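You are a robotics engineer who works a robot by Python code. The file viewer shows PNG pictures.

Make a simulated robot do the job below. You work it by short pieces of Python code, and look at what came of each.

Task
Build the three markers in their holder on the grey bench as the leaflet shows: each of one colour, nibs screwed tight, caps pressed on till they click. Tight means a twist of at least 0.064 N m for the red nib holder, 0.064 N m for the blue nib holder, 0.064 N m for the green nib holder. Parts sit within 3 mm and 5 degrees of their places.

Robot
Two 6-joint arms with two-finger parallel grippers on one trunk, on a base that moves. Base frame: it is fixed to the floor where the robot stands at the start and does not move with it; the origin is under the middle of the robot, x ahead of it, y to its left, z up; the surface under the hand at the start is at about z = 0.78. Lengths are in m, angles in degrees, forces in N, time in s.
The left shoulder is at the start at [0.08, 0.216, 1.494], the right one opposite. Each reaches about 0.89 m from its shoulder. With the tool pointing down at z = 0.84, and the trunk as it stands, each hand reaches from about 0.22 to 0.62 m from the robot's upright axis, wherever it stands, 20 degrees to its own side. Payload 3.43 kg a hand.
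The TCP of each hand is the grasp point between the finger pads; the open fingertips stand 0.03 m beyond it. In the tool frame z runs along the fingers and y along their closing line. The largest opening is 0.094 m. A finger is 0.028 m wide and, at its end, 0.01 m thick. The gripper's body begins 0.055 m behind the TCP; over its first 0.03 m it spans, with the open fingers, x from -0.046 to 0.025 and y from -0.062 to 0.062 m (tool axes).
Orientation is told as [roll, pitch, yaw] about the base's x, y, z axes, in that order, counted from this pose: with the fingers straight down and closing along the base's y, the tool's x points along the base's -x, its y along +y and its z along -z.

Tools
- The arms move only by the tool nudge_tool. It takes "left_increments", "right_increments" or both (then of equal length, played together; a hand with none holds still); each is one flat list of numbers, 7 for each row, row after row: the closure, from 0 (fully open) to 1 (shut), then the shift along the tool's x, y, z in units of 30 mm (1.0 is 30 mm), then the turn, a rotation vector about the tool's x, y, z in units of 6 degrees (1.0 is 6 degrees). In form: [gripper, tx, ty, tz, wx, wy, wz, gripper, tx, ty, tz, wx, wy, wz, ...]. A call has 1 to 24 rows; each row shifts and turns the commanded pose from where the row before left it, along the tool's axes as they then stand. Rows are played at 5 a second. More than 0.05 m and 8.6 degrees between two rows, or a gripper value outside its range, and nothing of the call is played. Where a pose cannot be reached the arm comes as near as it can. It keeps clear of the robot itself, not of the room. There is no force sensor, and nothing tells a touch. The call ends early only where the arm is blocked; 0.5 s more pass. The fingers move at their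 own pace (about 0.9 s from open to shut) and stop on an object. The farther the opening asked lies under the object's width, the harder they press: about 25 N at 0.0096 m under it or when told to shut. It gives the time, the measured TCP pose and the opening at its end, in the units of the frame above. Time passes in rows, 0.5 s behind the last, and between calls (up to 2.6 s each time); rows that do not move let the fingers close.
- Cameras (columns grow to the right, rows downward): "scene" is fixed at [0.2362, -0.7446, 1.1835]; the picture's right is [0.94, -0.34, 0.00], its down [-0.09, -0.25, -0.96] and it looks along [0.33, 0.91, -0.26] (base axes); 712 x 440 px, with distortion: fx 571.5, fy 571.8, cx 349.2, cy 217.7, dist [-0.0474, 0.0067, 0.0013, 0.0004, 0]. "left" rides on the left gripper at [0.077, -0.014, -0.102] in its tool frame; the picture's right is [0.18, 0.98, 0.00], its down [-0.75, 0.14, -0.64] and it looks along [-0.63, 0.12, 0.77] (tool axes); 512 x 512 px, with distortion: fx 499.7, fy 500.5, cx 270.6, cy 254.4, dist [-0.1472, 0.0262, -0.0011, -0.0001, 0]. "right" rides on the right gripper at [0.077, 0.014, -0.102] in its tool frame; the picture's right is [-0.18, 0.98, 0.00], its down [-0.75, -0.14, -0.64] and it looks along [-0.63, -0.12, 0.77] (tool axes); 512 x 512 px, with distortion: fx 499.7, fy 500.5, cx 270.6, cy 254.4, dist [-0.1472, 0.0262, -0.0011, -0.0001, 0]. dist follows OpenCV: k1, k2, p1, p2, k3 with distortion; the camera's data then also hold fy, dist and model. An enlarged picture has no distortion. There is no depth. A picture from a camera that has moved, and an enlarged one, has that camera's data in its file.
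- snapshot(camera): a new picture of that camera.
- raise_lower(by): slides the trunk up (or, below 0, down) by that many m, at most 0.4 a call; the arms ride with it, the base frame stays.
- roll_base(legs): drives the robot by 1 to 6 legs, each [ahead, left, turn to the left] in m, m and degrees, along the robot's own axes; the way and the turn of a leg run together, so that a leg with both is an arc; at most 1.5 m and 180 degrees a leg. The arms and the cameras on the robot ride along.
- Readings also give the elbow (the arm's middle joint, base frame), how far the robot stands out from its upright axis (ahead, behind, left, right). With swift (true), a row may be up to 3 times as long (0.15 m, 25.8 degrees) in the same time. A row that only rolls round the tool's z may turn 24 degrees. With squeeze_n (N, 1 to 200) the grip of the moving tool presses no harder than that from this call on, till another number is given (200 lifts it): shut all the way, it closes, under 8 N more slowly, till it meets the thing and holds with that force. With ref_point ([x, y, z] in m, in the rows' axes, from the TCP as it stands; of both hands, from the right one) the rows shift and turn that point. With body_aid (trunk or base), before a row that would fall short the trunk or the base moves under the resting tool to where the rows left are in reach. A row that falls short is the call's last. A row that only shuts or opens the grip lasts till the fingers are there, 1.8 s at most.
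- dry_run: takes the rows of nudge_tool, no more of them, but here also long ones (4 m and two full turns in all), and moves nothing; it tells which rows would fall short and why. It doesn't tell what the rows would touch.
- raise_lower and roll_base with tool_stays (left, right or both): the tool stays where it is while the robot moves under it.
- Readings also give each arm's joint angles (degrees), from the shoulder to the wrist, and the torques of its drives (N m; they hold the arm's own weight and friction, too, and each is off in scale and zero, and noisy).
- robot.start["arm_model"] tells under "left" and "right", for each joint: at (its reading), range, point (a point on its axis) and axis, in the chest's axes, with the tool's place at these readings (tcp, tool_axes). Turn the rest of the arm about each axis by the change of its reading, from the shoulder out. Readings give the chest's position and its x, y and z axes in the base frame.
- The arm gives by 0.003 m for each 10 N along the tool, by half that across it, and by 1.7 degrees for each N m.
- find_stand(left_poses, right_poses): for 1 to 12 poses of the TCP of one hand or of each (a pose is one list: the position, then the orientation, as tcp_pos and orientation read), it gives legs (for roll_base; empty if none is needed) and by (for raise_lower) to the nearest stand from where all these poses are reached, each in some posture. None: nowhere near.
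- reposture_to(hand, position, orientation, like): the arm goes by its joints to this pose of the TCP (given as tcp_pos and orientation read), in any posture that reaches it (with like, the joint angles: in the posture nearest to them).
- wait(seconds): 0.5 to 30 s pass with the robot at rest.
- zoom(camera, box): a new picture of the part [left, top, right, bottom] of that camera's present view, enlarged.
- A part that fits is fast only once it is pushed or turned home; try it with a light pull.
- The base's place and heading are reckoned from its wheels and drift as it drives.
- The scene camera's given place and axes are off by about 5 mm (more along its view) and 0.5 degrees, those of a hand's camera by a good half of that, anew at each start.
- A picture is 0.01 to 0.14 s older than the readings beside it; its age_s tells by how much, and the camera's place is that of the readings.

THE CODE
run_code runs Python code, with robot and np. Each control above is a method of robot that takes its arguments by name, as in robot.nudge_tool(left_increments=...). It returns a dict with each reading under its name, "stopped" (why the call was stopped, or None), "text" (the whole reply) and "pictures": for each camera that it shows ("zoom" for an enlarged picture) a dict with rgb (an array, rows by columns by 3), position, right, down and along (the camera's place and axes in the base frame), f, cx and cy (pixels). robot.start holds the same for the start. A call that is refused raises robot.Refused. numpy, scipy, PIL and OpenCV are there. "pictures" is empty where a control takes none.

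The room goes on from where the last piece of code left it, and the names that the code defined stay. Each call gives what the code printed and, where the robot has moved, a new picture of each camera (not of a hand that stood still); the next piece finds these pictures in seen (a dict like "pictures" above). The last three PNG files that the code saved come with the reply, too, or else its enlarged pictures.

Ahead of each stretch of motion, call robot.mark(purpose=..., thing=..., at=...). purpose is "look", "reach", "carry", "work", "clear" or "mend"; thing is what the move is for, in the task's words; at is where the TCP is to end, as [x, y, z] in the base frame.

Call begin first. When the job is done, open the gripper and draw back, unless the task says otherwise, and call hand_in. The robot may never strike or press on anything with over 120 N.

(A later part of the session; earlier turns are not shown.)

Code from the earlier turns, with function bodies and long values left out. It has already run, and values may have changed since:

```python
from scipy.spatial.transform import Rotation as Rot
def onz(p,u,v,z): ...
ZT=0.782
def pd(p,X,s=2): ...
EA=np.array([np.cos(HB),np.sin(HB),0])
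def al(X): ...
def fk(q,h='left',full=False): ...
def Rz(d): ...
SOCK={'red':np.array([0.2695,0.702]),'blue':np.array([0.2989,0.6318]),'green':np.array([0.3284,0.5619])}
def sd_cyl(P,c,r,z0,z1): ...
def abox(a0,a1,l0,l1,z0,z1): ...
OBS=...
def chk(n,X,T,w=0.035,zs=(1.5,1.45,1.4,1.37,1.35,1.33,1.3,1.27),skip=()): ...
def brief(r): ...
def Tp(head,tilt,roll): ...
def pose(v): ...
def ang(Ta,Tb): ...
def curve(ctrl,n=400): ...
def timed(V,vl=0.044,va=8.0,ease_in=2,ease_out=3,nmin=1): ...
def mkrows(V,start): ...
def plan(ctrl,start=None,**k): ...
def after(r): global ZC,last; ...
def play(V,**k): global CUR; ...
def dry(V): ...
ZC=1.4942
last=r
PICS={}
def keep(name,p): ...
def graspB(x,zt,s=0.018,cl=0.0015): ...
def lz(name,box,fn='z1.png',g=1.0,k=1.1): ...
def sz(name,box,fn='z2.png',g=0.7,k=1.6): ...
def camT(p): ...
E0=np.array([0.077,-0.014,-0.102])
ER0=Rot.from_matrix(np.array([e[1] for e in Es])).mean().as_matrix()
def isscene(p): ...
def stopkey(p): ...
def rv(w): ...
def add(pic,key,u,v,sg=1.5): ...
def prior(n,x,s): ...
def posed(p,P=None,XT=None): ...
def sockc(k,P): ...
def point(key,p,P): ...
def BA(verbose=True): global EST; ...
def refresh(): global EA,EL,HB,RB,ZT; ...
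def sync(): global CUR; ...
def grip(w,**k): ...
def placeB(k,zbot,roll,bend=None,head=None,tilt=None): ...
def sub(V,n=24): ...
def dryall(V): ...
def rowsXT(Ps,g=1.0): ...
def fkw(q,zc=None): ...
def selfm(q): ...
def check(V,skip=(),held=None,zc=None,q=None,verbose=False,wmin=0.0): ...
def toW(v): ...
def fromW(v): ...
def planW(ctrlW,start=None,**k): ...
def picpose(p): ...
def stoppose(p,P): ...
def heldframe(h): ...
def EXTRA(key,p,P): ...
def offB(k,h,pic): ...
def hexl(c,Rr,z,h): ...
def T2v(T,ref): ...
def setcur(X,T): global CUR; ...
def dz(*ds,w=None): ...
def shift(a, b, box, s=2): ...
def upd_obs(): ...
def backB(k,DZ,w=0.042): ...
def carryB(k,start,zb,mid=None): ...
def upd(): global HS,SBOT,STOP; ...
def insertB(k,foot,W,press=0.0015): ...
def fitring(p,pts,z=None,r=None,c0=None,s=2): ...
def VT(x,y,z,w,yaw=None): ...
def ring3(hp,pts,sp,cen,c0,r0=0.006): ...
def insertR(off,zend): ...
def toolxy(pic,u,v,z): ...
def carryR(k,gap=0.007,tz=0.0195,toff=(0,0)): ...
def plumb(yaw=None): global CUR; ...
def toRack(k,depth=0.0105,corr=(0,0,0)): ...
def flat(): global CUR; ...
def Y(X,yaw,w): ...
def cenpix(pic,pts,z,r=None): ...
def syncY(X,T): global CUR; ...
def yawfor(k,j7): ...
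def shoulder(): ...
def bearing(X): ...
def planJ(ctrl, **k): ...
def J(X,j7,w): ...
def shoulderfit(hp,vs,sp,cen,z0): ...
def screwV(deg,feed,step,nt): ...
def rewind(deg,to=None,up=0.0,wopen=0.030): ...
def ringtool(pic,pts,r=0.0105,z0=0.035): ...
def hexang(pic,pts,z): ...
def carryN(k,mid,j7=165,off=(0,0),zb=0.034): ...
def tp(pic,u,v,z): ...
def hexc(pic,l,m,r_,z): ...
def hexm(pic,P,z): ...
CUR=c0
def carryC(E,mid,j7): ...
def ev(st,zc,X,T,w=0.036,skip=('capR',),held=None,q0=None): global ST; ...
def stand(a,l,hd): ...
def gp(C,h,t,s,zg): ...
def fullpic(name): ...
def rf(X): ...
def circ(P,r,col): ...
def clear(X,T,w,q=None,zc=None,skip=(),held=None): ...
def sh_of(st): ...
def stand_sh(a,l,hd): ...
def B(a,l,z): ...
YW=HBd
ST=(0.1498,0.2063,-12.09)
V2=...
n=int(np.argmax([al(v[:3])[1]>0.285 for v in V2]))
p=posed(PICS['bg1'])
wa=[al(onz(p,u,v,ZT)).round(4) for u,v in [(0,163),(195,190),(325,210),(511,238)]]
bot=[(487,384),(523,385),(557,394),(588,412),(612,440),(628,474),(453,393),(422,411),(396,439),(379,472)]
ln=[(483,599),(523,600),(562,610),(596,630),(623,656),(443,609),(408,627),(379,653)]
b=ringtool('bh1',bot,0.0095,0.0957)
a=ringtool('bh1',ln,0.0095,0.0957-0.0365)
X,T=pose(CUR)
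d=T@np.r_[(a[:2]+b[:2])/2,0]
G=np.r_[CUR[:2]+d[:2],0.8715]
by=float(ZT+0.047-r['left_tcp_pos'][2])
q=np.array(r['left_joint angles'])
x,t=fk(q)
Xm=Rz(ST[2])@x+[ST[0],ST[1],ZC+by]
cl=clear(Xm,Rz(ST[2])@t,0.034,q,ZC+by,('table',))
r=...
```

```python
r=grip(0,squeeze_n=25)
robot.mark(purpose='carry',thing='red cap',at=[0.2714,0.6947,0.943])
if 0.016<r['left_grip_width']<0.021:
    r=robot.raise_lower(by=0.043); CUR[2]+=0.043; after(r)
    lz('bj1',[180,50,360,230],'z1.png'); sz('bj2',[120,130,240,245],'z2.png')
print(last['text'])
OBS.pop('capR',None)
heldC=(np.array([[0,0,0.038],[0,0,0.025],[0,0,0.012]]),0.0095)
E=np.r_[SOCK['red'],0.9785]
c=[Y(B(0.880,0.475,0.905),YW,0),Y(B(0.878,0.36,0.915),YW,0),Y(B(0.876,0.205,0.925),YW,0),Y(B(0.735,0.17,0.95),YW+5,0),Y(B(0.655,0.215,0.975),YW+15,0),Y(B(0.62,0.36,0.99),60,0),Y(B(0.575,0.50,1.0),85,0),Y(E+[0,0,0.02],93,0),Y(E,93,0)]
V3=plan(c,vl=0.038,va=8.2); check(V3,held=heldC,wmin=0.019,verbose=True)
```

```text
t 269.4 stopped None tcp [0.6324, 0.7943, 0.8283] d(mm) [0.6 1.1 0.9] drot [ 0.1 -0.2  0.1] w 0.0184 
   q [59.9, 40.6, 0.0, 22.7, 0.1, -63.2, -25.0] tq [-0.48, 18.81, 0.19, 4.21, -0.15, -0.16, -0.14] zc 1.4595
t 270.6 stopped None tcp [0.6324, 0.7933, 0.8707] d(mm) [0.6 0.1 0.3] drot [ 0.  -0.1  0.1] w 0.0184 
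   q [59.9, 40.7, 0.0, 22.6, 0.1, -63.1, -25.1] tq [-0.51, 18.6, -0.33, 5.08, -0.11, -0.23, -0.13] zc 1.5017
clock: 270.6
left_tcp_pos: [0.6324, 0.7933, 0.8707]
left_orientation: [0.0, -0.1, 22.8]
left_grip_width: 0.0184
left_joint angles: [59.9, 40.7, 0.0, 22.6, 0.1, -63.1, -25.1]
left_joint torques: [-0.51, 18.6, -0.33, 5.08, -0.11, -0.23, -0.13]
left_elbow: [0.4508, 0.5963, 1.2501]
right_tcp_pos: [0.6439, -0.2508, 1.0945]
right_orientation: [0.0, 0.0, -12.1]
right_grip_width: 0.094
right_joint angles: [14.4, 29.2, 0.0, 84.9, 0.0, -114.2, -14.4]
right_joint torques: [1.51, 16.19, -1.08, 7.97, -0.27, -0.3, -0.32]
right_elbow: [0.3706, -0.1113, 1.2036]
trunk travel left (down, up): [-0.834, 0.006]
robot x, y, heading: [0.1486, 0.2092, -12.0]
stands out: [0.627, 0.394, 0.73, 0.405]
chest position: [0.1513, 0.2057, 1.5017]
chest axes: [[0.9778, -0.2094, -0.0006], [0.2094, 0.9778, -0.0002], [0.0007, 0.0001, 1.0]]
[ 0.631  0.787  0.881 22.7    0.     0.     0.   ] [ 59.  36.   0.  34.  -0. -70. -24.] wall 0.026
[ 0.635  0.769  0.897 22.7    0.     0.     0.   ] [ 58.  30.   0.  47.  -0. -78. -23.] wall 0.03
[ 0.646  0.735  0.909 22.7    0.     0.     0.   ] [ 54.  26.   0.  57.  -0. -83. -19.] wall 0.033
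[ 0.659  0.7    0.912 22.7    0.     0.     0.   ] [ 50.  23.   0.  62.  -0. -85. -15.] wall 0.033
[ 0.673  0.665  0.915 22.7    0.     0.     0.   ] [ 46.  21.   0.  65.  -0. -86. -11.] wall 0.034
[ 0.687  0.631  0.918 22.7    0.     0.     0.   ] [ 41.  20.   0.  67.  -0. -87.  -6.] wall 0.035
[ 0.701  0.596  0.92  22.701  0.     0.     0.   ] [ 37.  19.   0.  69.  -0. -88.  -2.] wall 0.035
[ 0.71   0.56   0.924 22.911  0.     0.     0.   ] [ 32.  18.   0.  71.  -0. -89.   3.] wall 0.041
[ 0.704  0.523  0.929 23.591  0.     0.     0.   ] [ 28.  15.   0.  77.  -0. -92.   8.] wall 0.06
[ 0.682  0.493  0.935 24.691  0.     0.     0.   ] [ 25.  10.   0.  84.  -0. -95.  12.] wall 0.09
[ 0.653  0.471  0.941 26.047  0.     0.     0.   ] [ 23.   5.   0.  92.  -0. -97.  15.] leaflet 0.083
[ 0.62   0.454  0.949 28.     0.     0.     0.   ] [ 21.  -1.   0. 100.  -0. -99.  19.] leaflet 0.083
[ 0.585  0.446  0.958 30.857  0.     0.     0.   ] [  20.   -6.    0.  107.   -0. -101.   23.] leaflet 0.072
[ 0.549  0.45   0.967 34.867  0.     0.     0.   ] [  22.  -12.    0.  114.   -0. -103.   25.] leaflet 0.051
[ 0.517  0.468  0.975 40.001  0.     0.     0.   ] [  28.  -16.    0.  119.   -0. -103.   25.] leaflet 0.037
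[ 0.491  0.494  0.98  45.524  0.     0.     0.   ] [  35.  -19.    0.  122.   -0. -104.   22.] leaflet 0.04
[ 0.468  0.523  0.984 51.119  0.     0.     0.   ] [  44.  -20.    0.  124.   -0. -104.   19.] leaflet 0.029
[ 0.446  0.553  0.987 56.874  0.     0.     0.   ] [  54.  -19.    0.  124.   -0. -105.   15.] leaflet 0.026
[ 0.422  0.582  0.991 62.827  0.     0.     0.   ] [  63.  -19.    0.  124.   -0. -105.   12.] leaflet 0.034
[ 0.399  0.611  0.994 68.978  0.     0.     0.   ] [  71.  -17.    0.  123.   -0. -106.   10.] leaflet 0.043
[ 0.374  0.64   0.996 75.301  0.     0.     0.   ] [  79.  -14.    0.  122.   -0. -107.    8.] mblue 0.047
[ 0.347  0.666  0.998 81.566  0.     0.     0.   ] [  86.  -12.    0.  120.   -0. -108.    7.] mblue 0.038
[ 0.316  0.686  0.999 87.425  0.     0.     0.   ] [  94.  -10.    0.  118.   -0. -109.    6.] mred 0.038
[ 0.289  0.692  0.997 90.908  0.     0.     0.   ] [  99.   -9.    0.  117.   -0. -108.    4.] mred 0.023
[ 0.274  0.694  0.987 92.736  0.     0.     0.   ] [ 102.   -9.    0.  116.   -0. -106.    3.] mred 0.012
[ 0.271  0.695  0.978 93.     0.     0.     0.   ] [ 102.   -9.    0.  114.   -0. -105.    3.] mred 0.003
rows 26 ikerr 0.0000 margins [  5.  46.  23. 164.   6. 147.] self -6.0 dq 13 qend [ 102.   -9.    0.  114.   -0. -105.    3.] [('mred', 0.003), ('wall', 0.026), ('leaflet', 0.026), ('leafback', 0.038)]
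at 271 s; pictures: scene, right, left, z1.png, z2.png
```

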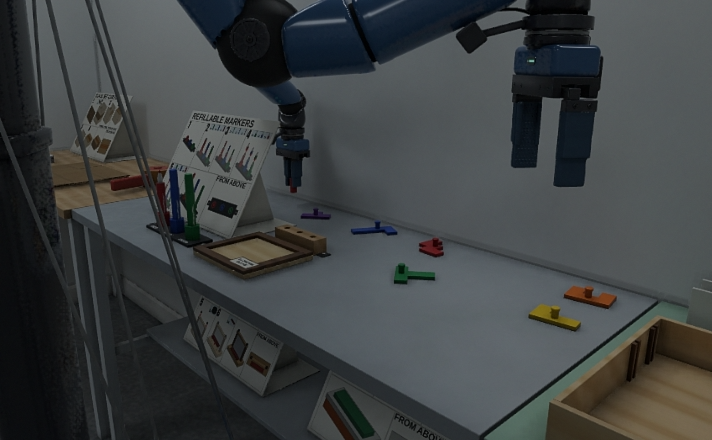

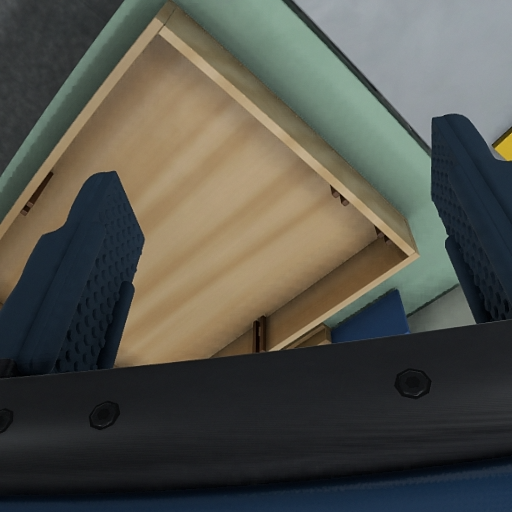

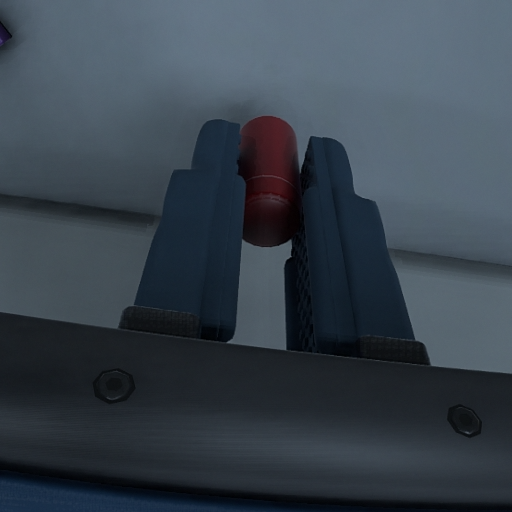

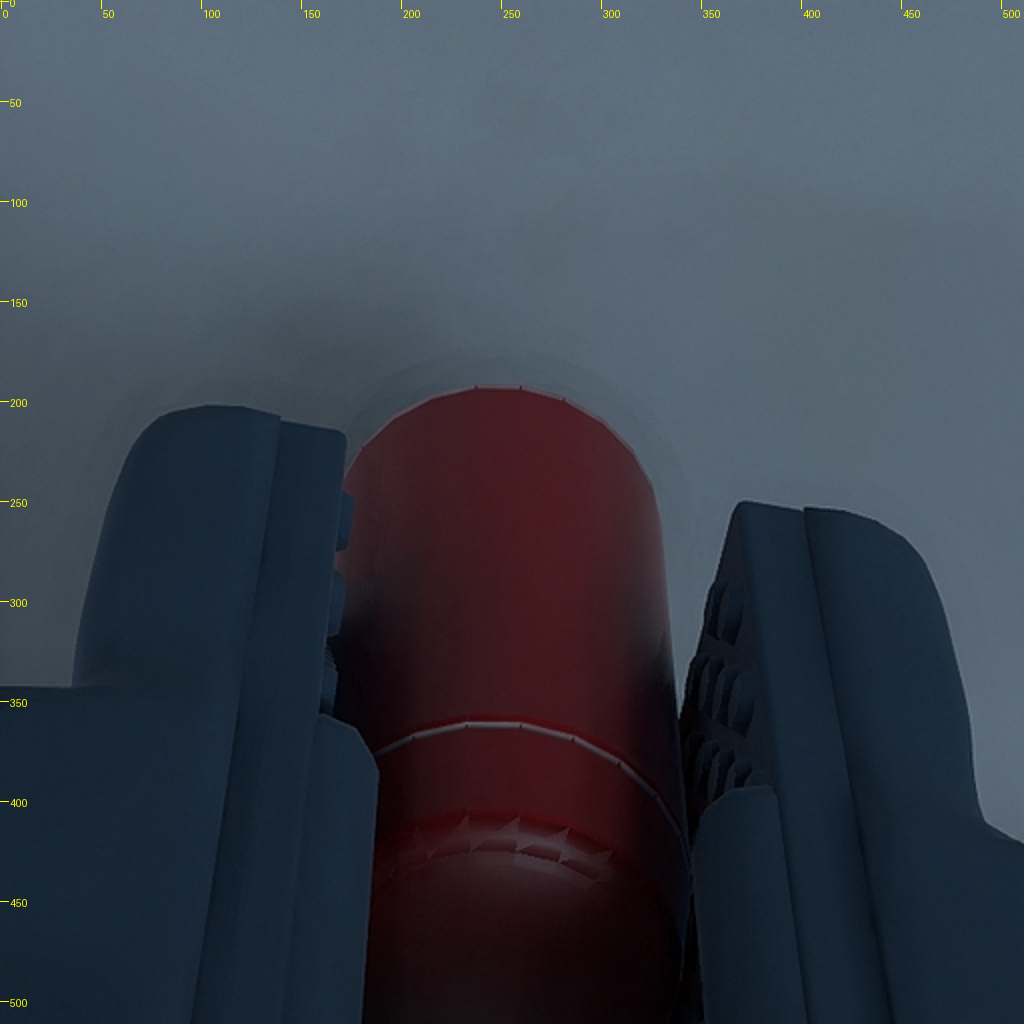

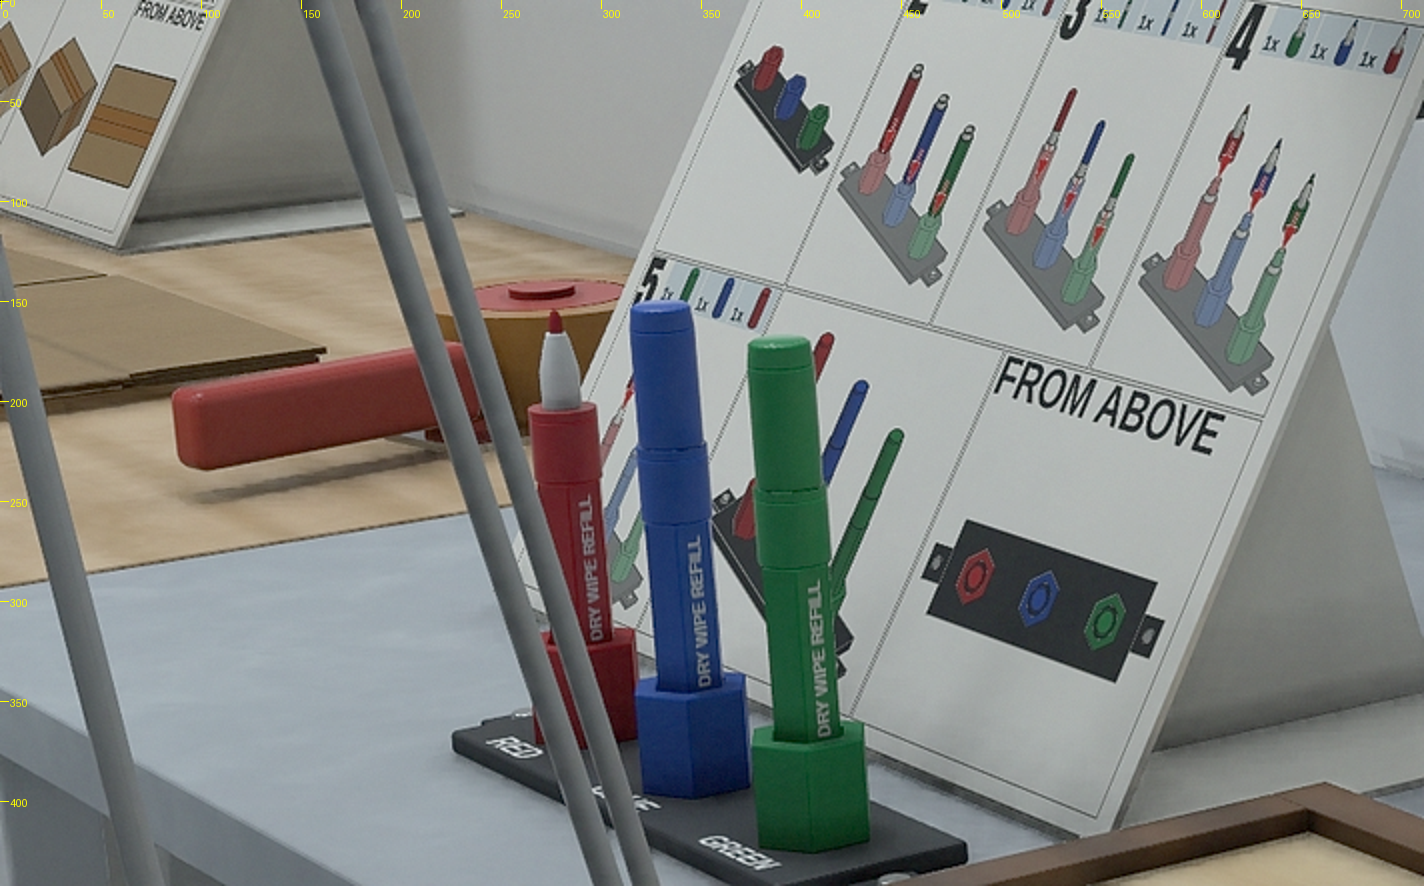

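```python
b=ringtool('bj1',[(476,385),(521,386),(565,398),(603,422),(633,454),(653,494),(432,397),(393,418),(363,448)],0.0095,0.0472)
a=ringtool('bj1',[(467,725),(520,726),(574,739),(620,764),(658,798),(414,738)],0.0095,0.0472-0.0365)
c=[Y(B(0.880,0.475,0.905),YW,0),Y(B(0.878,0.36,0.915),YW,0),Y(B(0.877,0.215,0.925),YW,0),Y(B(0.775,0.19,0.95),YW+3,0)]
V3=plan(c,vl=0.036,va=8.2); q=check(V3,held=heldC,wmin=0.019); dryall(V3)
dB=-0.06*EA; leg=Rz(-ST[2])@dB; print('leg',leg)
ST0=ST
try:
    ST=(ST0[0]+dB[0],ST0[1]+dB[1],ST0[2]); s=V3[-1].copy(); s[:3]+=dB
    c=[Y(B(0.645,0.215,0.975),YW+18,0),Y(B(0.615,0.36,0.995),62,0),Y(B(0.575,0.51,1.0),85,0),Y(E+[0,0,0.02],93,0),Y(E,93,0)]
    V4=plan(c,start=s,vl=0.04,va=8.2); check(np.r_[[s],V4],held=heldC,wmin=0.019,q=q,verbose=True)
finally: ST=ST0
```

```text
free [-0.0011  0.0002  0.0503] with z fixed [ 0.0002 -0.0001]
  free [-0.0005  0.0001  0.0123] with z fixed [ 0.0004 -0.0001]
rows 13 ikerr 0.0000 margins [ 48.  69.  32. 164.  16. 148.] self 26.8 dq 13 qend [ 23.   3.   0.  96.  -0. -99.  14.] [('wall', 0.026), ('leaflet', 0.035), ('table', 0.052), ('purpleknob', 0.057)]
   DRY: every row is in reach
leg [-0.0493 -0.0342  0.    ]
[ 0.586  0.451  0.95  25.7    0.     0.     0.   ] [ 23.   3.   0.  96.  -0. -99.  14.] leaflet 0.071
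[ 0.574  0.451  0.954 28.147  0.     0.     0.   ] [  24.    1.    0.   99.   -0. -100.   16.] leaflet 0.064
[ 0.55   0.453  0.962 33.126  0.     0.     0.   ] [  25.   -2.    0.  104.   -0. -102.   20.] leaflet 0.049
[ 0.516  0.466  0.973 40.546  0.     0.     0.   ] [  29.   -7.    0.  111.   -0. -104.   24.] leaflet 0.038
[ 0.487  0.488  0.981 47.318  0.     0.     0.   ] [  35.  -10.    0.  115.   -0. -105.   25.] leaflet 0.047
[ 0.464  0.518  0.987 53.034  0.     0.     0.   ] [  42.  -11.    0.  117.   -0. -106.   23.] leaflet 0.037
[ 0.442  0.549  0.991 58.514  0.     0.     0.   ] [  50.  -11.    0.  118.   -0. -107.   21.] leaflet 0.032
[ 0.42   0.58   0.994 64.051  0.     0.     0.   ] [  57.  -10.    0.  118.   -0. -108.   19.] leaflet 0.038
[ 0.397  0.61   0.996 69.638  0.     0.     0.   ] [  64.   -9.    0.  117.   -0. -108.   17.] leaflet 0.047
[ 0.374  0.64   0.998 75.274  0.     0.     0.   ] [  71.   -7.    0.  115.   -0. -108.   16.] mblue 0.047
[ 0.348  0.668  0.999 81.029  0.     0.     0.   ] [  78.   -5.    0.  113.   -0. -109.   15.] mblue 0.04
[ 0.317  0.69   0.999 86.88   0.     0.     0.   ] [  84.   -3.    0.  112.   -0. -109.   15.] mred 0.039
[ 0.289  0.694  0.998 90.733  0.     0.     0.   ] [  89.   -4.    0.  112.   -0. -108.   13.] mred 0.023
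[ 0.274  0.695  0.988 92.724  0.     0.     0.   ] [  92.   -5.    0.  111.   -0. -107.   13.] mred 0.012
[ 0.271  0.695  0.978 93.     0.     0.     0.   ] [  92.   -5.    0.  110.   -0. -105.   13.] mred 0.003
rows 15 ikerr 0.0000 margins [ 15.  55.  29. 164.   6. 147.] self 2.6 dq 8 qend [  92.   -5.    0.  110.   -0. -105.   13.] [('mred', 0.003), ('leaflet', 0.032), ('mblue', 0.04), ('leafback', 0.045)]
at 271 s; pictures: scene
```

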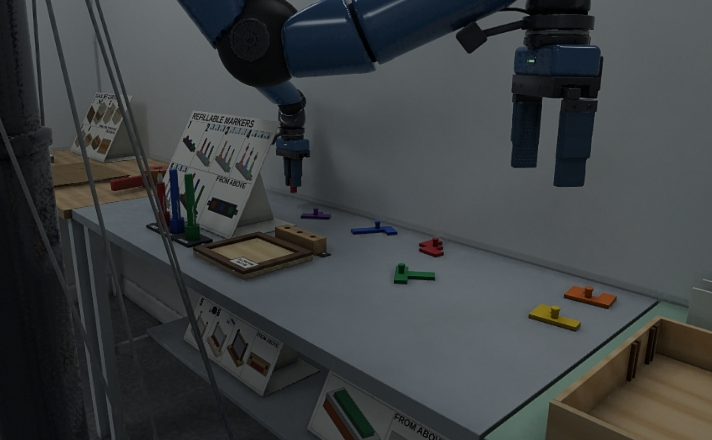

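```python
c=[Y(B(0.880,0.475,0.905),YW,0),Y(B(0.878,0.36,0.915),YW,0),Y(B(0.877,0.215,0.925),YW,0),Y(B(0.78,0.19,0.95),YW+3,0)]
V3=plan(c,vl=0.036,va=8.2); q=check(V3,held=heldC,wmin=0.019)
r=play(V3,squeeze_n=25)
if not r['stopped']:
    dB=-0.08*EA; leg=Rz(-ST[2])@dB
    r=robot.roll_base(legs=[[float(leg[0]),float(leg[1]),0.0]]); CUR[:3]+=dB; after(r); print(r['text'])
```

```text
rows 13 ikerr 0.0000 margins [ 48.  70.  32. 164.  16. 148.] self 27.5 dq 13 qend [ 24.   4.   0.  95.  -0. -99.  14.] [('wall', 0.026), ('leaflet', 0.035), ('table', 0.052), ('purpleknob', 0.057)]
t 273.5 stopped None tcp [0.646, 0.4791, 0.9503] d(mm) [-0.3  2.8  0.3] drot [-0.2 -0.1 -0.3] w 0.0184 
   q [24.0, 3.7, 0.0, 95.1, 0.1, -98.7, 13.7] tq [-0.71, 9.89, -0.1, 5.67, -0.03, -0.21, -0.08] zc 1.5028
t 275.2 stopped None tcp [0.5685, 0.4461, 0.9518] d(mm) [-4.   0.7  1.8] drot [ 0.1 -0.5 -0.2] w 0.0184 
   q [24.0, 3.4, 0.0, 95.3, 0.0, -98.4, 13.7] tq [-0.73, 9.77, 0.38, 6.34, -0.13, -0.06, -0.04] zc 1.502
clock: 275.2
left_tcp_pos: [0.5685, 0.4461, 0.9518]
left_orientation: [-0.1, -0.5, 25.5]
left_grip_width: 0.0184
left_joint angles: [24.0, 3.4, 0.0, 95.3, 0.0, -98.4, 13.7]
left_joint torques: [-0.73, 9.77, 0.38, 6.34, -0.13, -0.06, -0.04]
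left_elbow: [0.2594, 0.3847, 1.1398]
right_tcp_pos: [0.5656, -0.2832, 1.0959]
right_orientation: [0.1, -0.2, -12.1]
right_grip_width: 0.094
right_joint angles: [14.4, 29.2, 0.0, 85.1, 0.0, -114.3, -14.4]
right_joint torques: [0.85, 15.74, -1.41, 7.36, -0.18, -0.21, -0.37]
right_elbow: [0.2987, -0.1461, 1.2042]
trunk travel left (down, up): [-0.834, 0.006]
robot x, y, heading: [0.0789, 0.1728, -12.0]
stands out: [0.622, 0.375, 0.421, 0.408]
chest position: [0.0727, 0.1736, 1.502]
chest axes: [[0.9778, -0.2096, 0.0025], [0.2096, 0.9778, 0.002], [-0.0028, -0.0014, 1.0]]
at 275 s; pictures: scene, right, left
```

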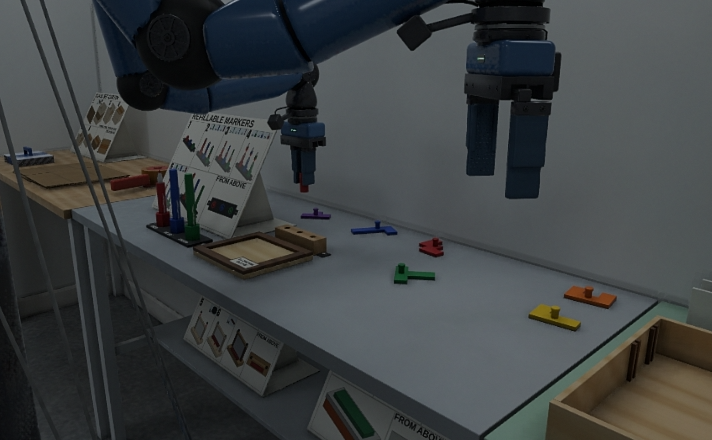

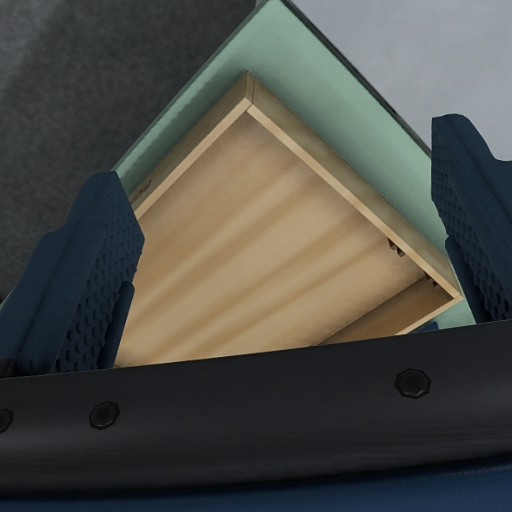

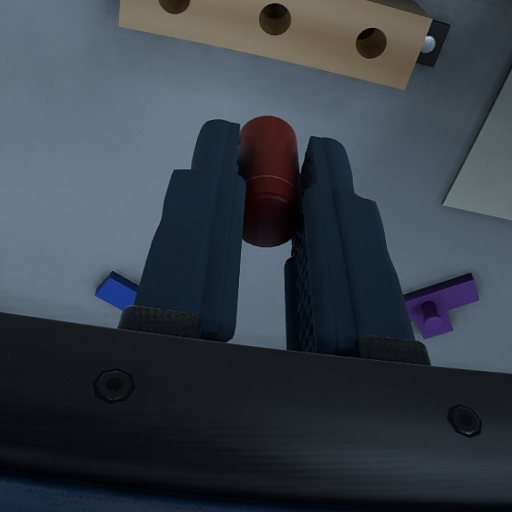

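```python
p=robot.snapshot(camera='left')['pictures']['left']; Rc=np.array([p['right'],p['down'],p['along']]).T
Tn=Rc@ER0.T; Xn=np.array(p['position'])-Tn@E0; print(Xn,CUR, np.degrees(Rot.from_matrix(Tn@pose(CUR)[1].T).as_rotvec()))
ST=(0.1505+dB[0]-0.001,0.2058+dB[1]-0.0005,-12.09); print(ST,sh_of(ST))
E=np.r_[SOCK['red']+[0.000,-0.0015],0.981]
c=[Y(B(0.632,0.21,0.975),YW+18,0),Y(B(0.605,0.36,0.997),62,0),Y(B(0.578,0.51,1.003),85,0),Y(E+[0,0,0.02],93,0),Y(E,93,0)]
V4=plan(c,vl=0.04,va=8.2); check(V4,held=heldC,wmin=0.019); dryall(V4)
```

```text
[0.5678 0.446  0.9509] [ 0.5725  0.4454  0.95   25.7     0.      0.      0.    ] [ 0.1573 -0.4959 -0.2461]
(np.float64(0.07569695284350028), np.float64(0.17442751661405453), -12.09) [0.3255 0.2633]
rows 14 ikerr 0.0000 margins [ 18.  57.  31. 164.   6. 147.] self 4.3 dq 7 qend [  89.   -3.    0.  108.   -0. -105.   16.] [('mred', 0.005), ('leaflet', 0.042), ('mblue', 0.042), ('leafback', 0.054)]
   DRY: every row is in reach
at 275 s; pictures: scene
```

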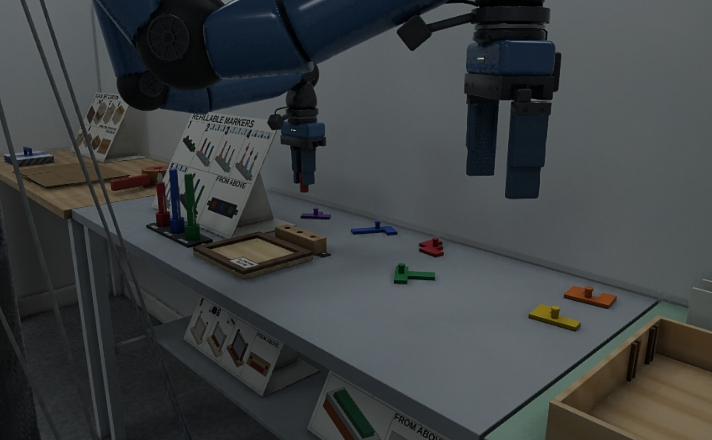

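```python
CUR[0]-=0.0035; CUR[1]+=0.0004
V4=plan(c,vl=0.04,va=8.2)
r=play(V4,squeeze_n=25)
lz('bk1',[190,30,350,190],'z1.png'); sz('bk2',[138,153,183,193],'z2.png')
```

```text
t 278.4 stopped None tcp [0.2749, 0.6962, 0.9786] d(mm) [ 3.5  3.  -2.4] drot [ 0.1 -0.3 -0.3] w 0.0184 
   q [89.4, -3.1, 0.0, 108.0, 0.3, -104.7, 15.5] tq [-1.05, 6.87, -0.18, 6.69, -0.1, -0.02, -0.06] zc 1.5031
at 278 s; pictures: scene, right, left, z1.png, z2.png
```

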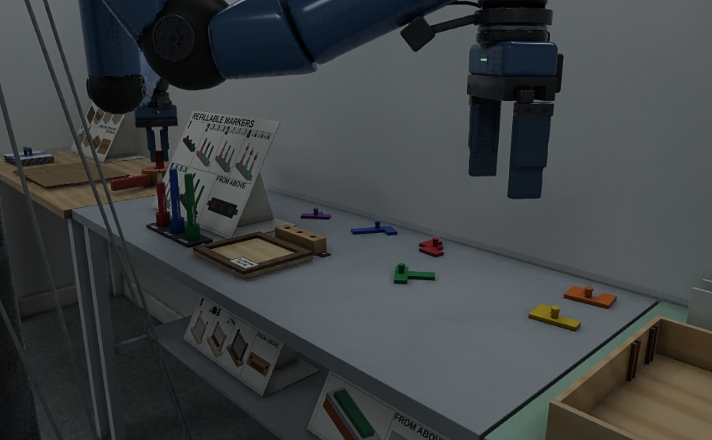

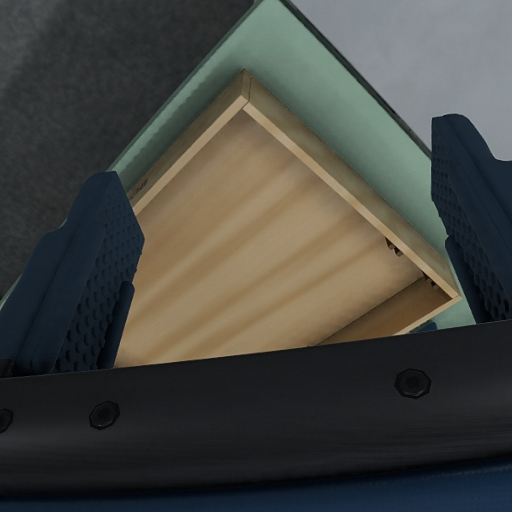

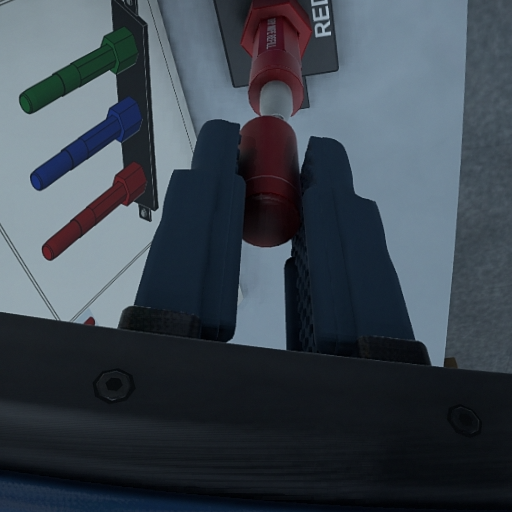

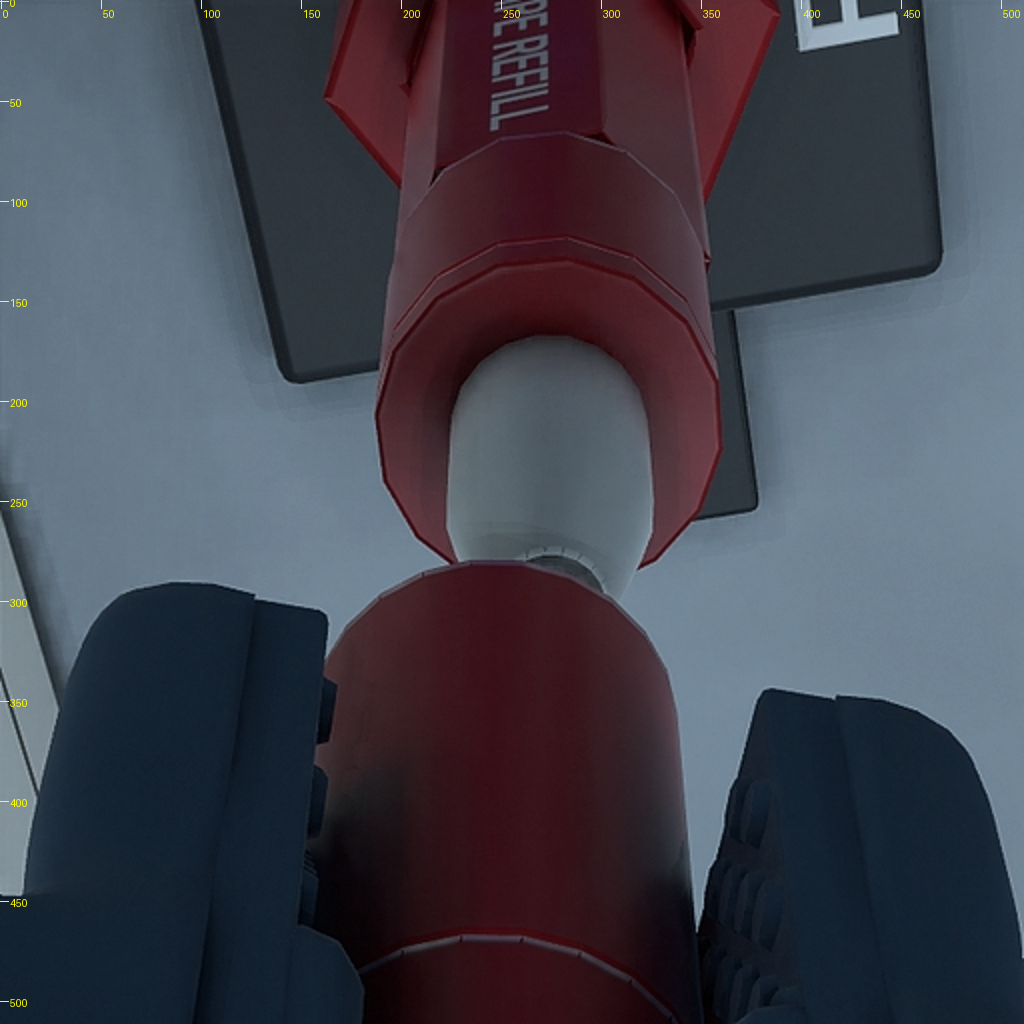

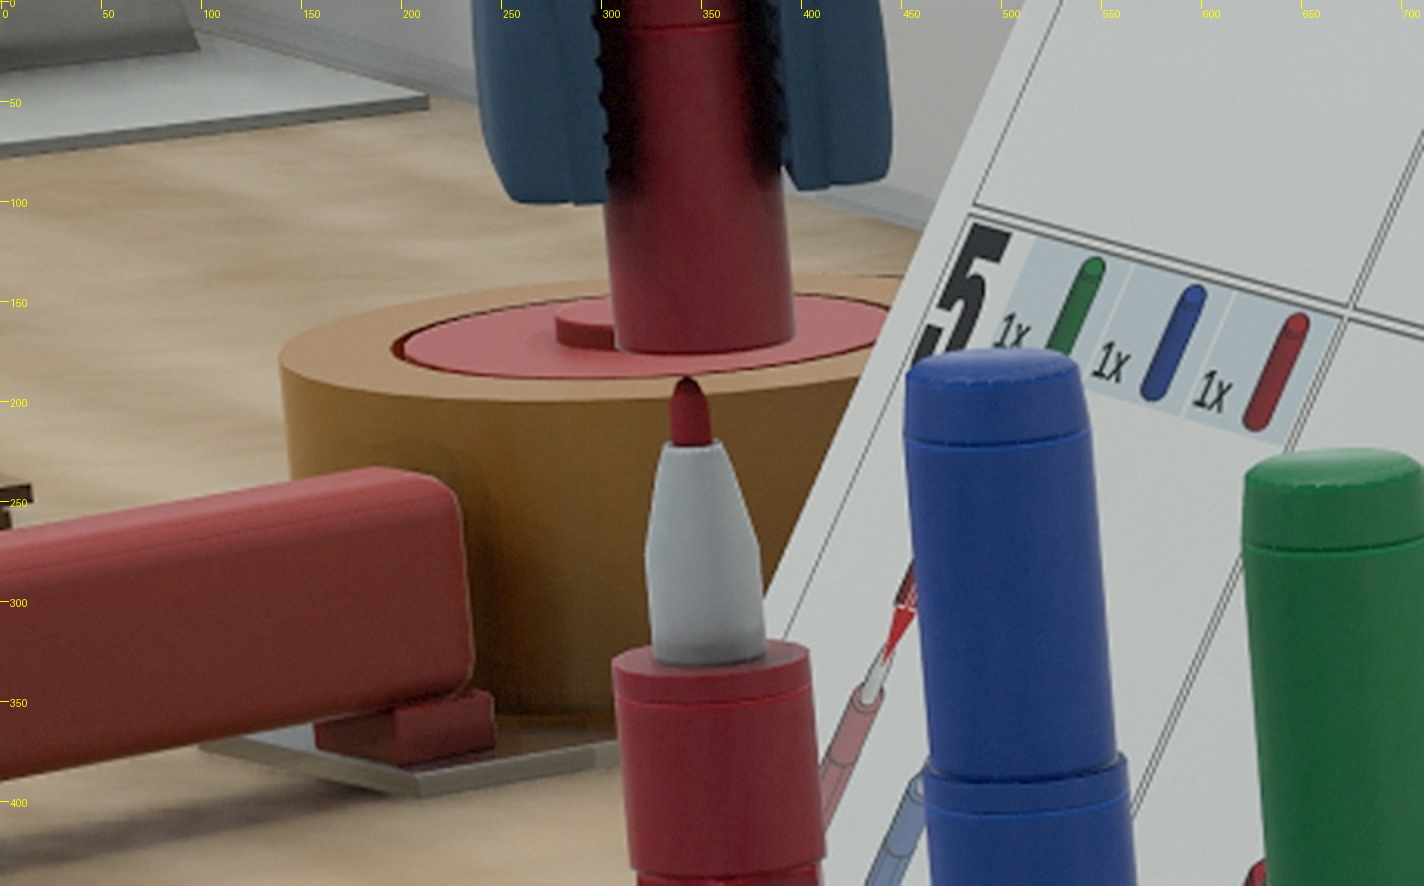

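```python
nb=[(566,257),(631,275),(685,317),(717,378),(722,448),(700,516),(654,565),(497,262),(436,296),(392,350),(375,415),(383,482),(417,541)]
cr=[(473,560),(523,561),(571,575),(613,599),(646,634),(668,676),(424,573),(380,596),(345,629)]
nk=ring3('bk1',nb,'bk2',(710,657),np.r_[SOCK['red'],0.8947],0.0105)
rm=ring3('bk1',cr,'bk2',(704.5,339),np.r_[SOCK['red'],0.93],0.0095)
print('nib-cap',((nk-rm)*1e3).round(2))
R_=ringtool('bk1',cr,0.0095,0.0472); N_=ringtool('bk1',nb,0.0105,0.0472+rm[2]-nk[2])
off=N_[:2]-R_[:2]; X,T=pose(CUR); print('tool',off*1e3,'base',(T@np.r_[off,0])*1e3)
Sc=posed(PICS['bk2']); print(pd(Sc,nk[:3]),pd(Sc,np.r_[rm[:2],nk[2]]),pd(Sc,rm[:3]))
```

```text
ring [0.2726 0.6938 0.8961 0.0106] res 2.0 [8.6 0.3]
  ring [0.2749 0.6964 0.9311 0.0097] res 3.2 [7.9 0.4]
nib-cap [ -2.3   -2.64 -35.02   0.9 ]
  free [-0.0002  0.      0.0482] with z fixed [ 0.0002 -0.0001]
  free [0.0031 0.0026 0.0808] with z fixed [0.0026 0.0027]
tool [2.3828 2.7566] base [-2.6281 -2.5238  0.    ]
[[718.6432 657.3141]] [[739.5104 651.2628]] [[712.4092 339.3881]]
at 278 s; pictures: none, as the robot has not moved
```

```python
a=CUR[:3].copy(); d=np.array([-0.0025,-0.0026,0])
V=np.array([Y(a+0.8*d+[0,0,-0.003],CUR[3],0),Y(a+d+[0,0,-0.009],CUR[3],0),Y(a+d+[0,0,-0.015],CUR[3],0)])
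r=play(V,squeeze_n=25)
lz('bl1',[190,30,350,190],'z1.png'); sz('bl2',[138,153,183,193],'z2.png')
print(shift('bk2','bl2',(470,20,900,210)))
```

```text
t 279.5 stopped None tcp [0.2725, 0.6929, 0.9652] d(mm) [ 3.6  2.3 -0.8] drot [ 0.2 -0.3 -0.3] w 0.0184 
   q [89.6, -3.9, 0.0, 106.2, 0.3, -102.1, 15.2] tq [-0.82, 6.56, -0.05, 5.22, -0.08, -0.03, -0.12] zc 1.5031
[ -6.79 133.76   0.95]
at 279 s; pictures: scene, left, z1.png, z2.png
```

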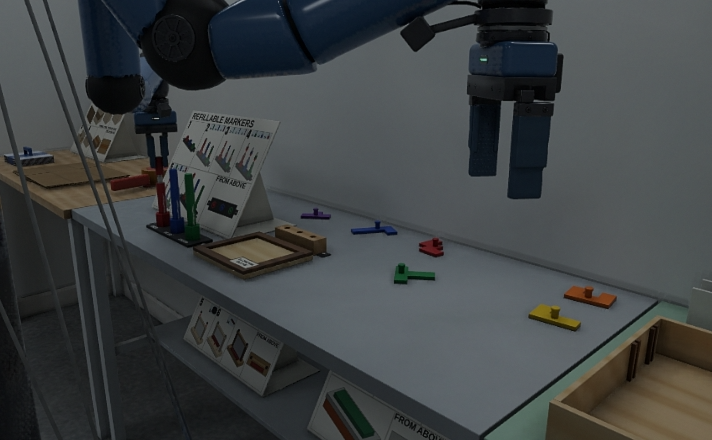

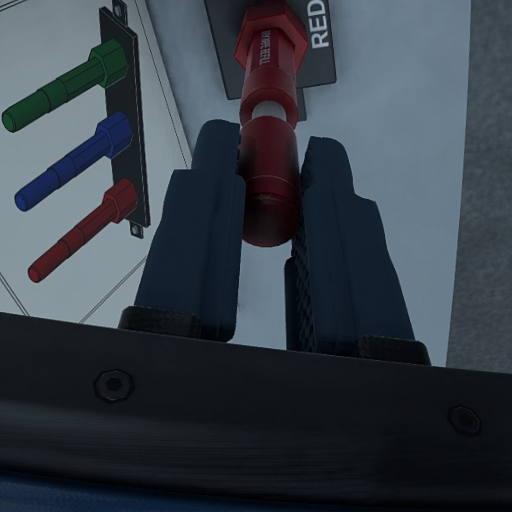

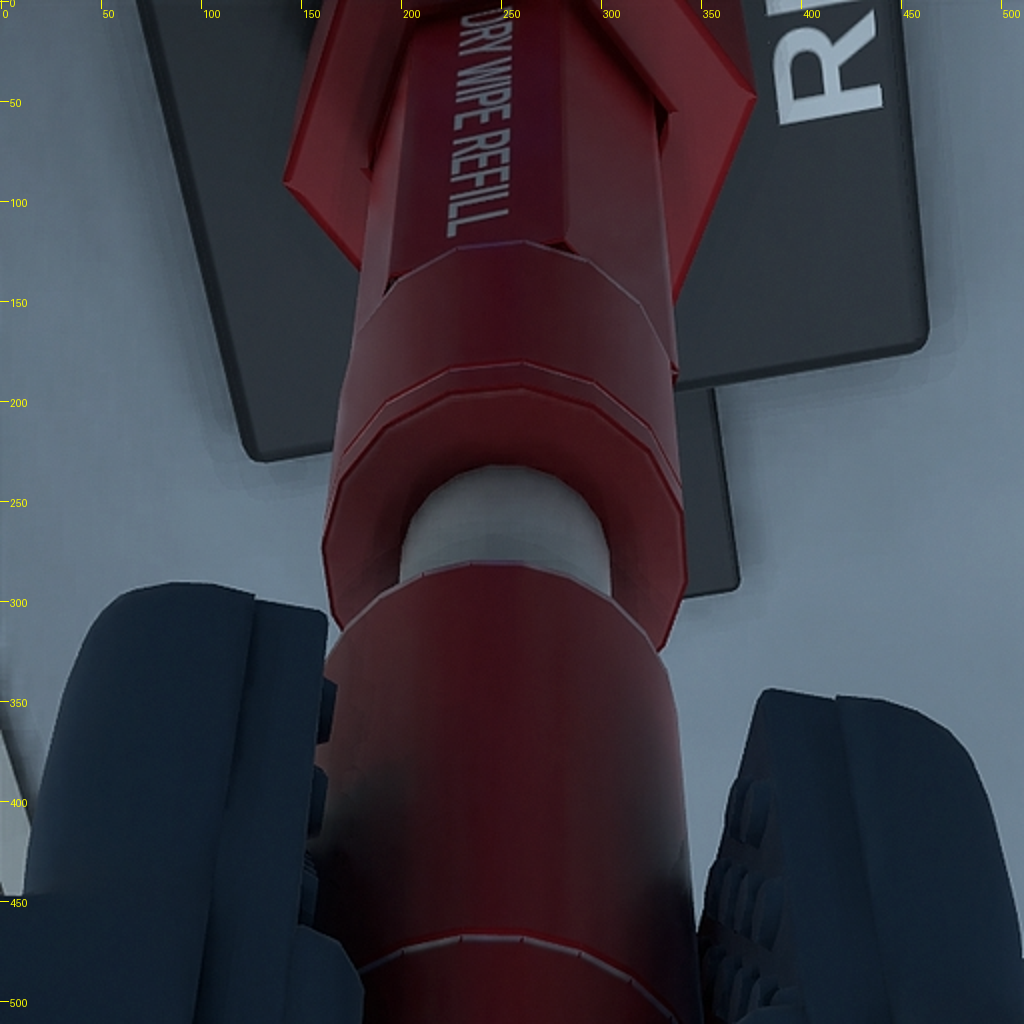

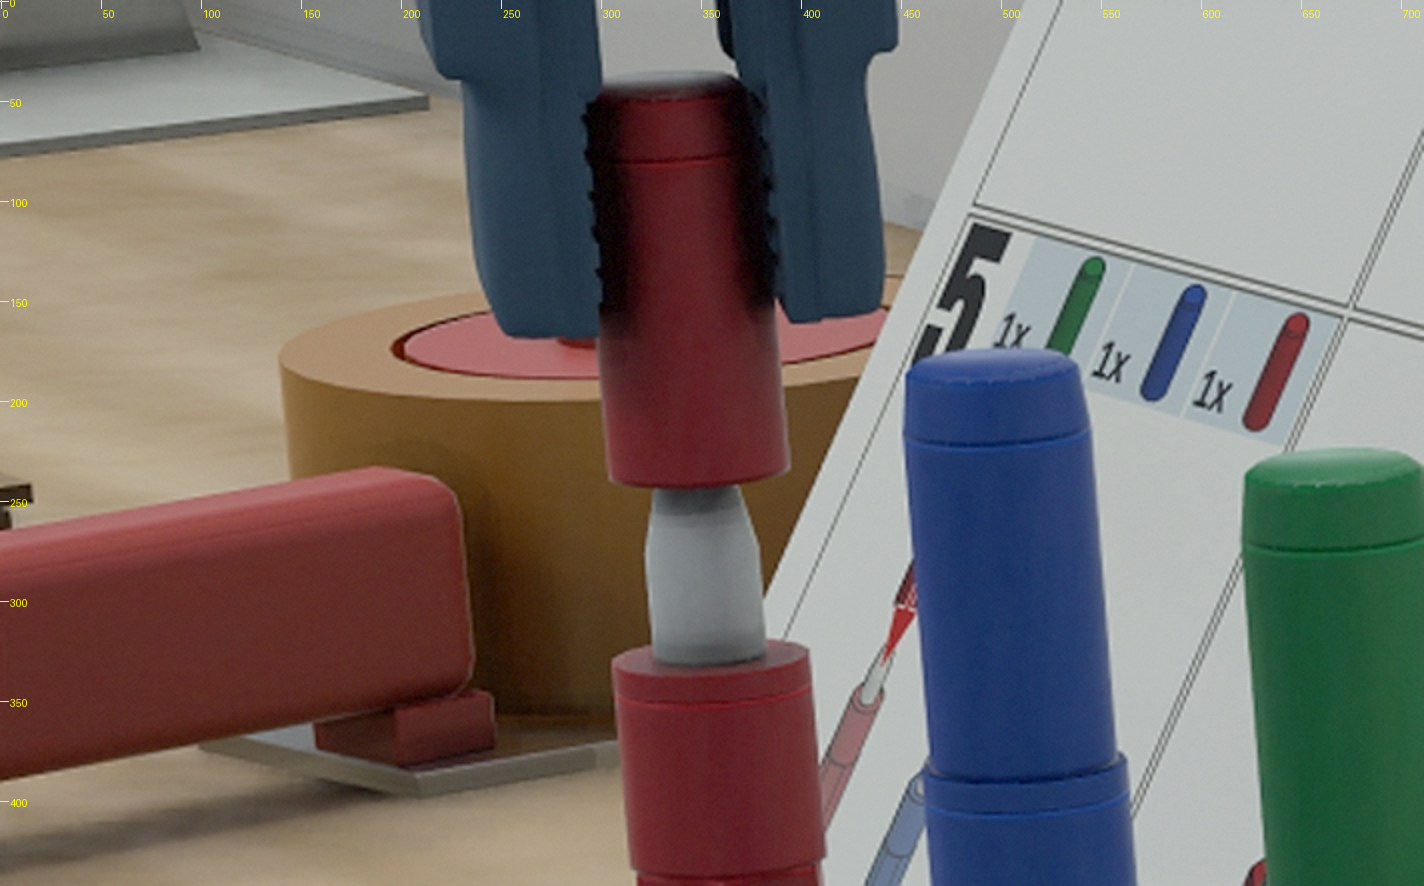

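```python
nb=[(523,385),(593,403),(649,447),(683,511),(688,584),(451,391),(386,427),(340,482),(321,549),(329,618)]
R_=ringtool('bl1',cr,0.0095,0.0472); N_=ringtool('bl1',nb,0.0105,0.0472+0.0204)
off=N_[:2]-R_[:2]; X,T=pose(CUR); d=T@np.r_[off,0]; print('base',d*1e3)
if np.linalg.norm(off)<0.0015:
    robot.mark(purpose='work',thing='red cap',at=[0.2722,0.6935,0.943])
    a=CUR[:3].copy(); d=0.8*d
    V=np.array([Y(a+d+[0,0,-z],CUR[3],0) for z in (0.006,0.013,0.019,0.024,0.028,0.0315,0.0335)])
    r=play(V,squeeze_n=25)
    lz('bm1',[190,30,350,190],'z1.png'); sz('bm2',[138,153,183,193],'z2.png')
```

```text
free [-0.0002  0.      0.0482] with z fixed [ 0.0002 -0.0001]
  free [0.0006 0.0004 0.0668] with z fixed [0.0003 0.0005]
base [-0.5243 -0.1202  0.    ]
t 281.3 stopped None tcp [0.2714, 0.6941, 0.9384] d(mm) [3.  3.6 5.9] drot [ 0.6 -0.4 -0.2] w 0.0183 
   q [89.8, -4.0, 0.0, 101.4, 0.2, -96.9, 15.0] tq [-0.04, 0.18, 0.28, 0.28, 0.02, -0.03, -0.18] zc 1.5018
at 281 s; pictures: scene, left, z1.png, z2.png
```

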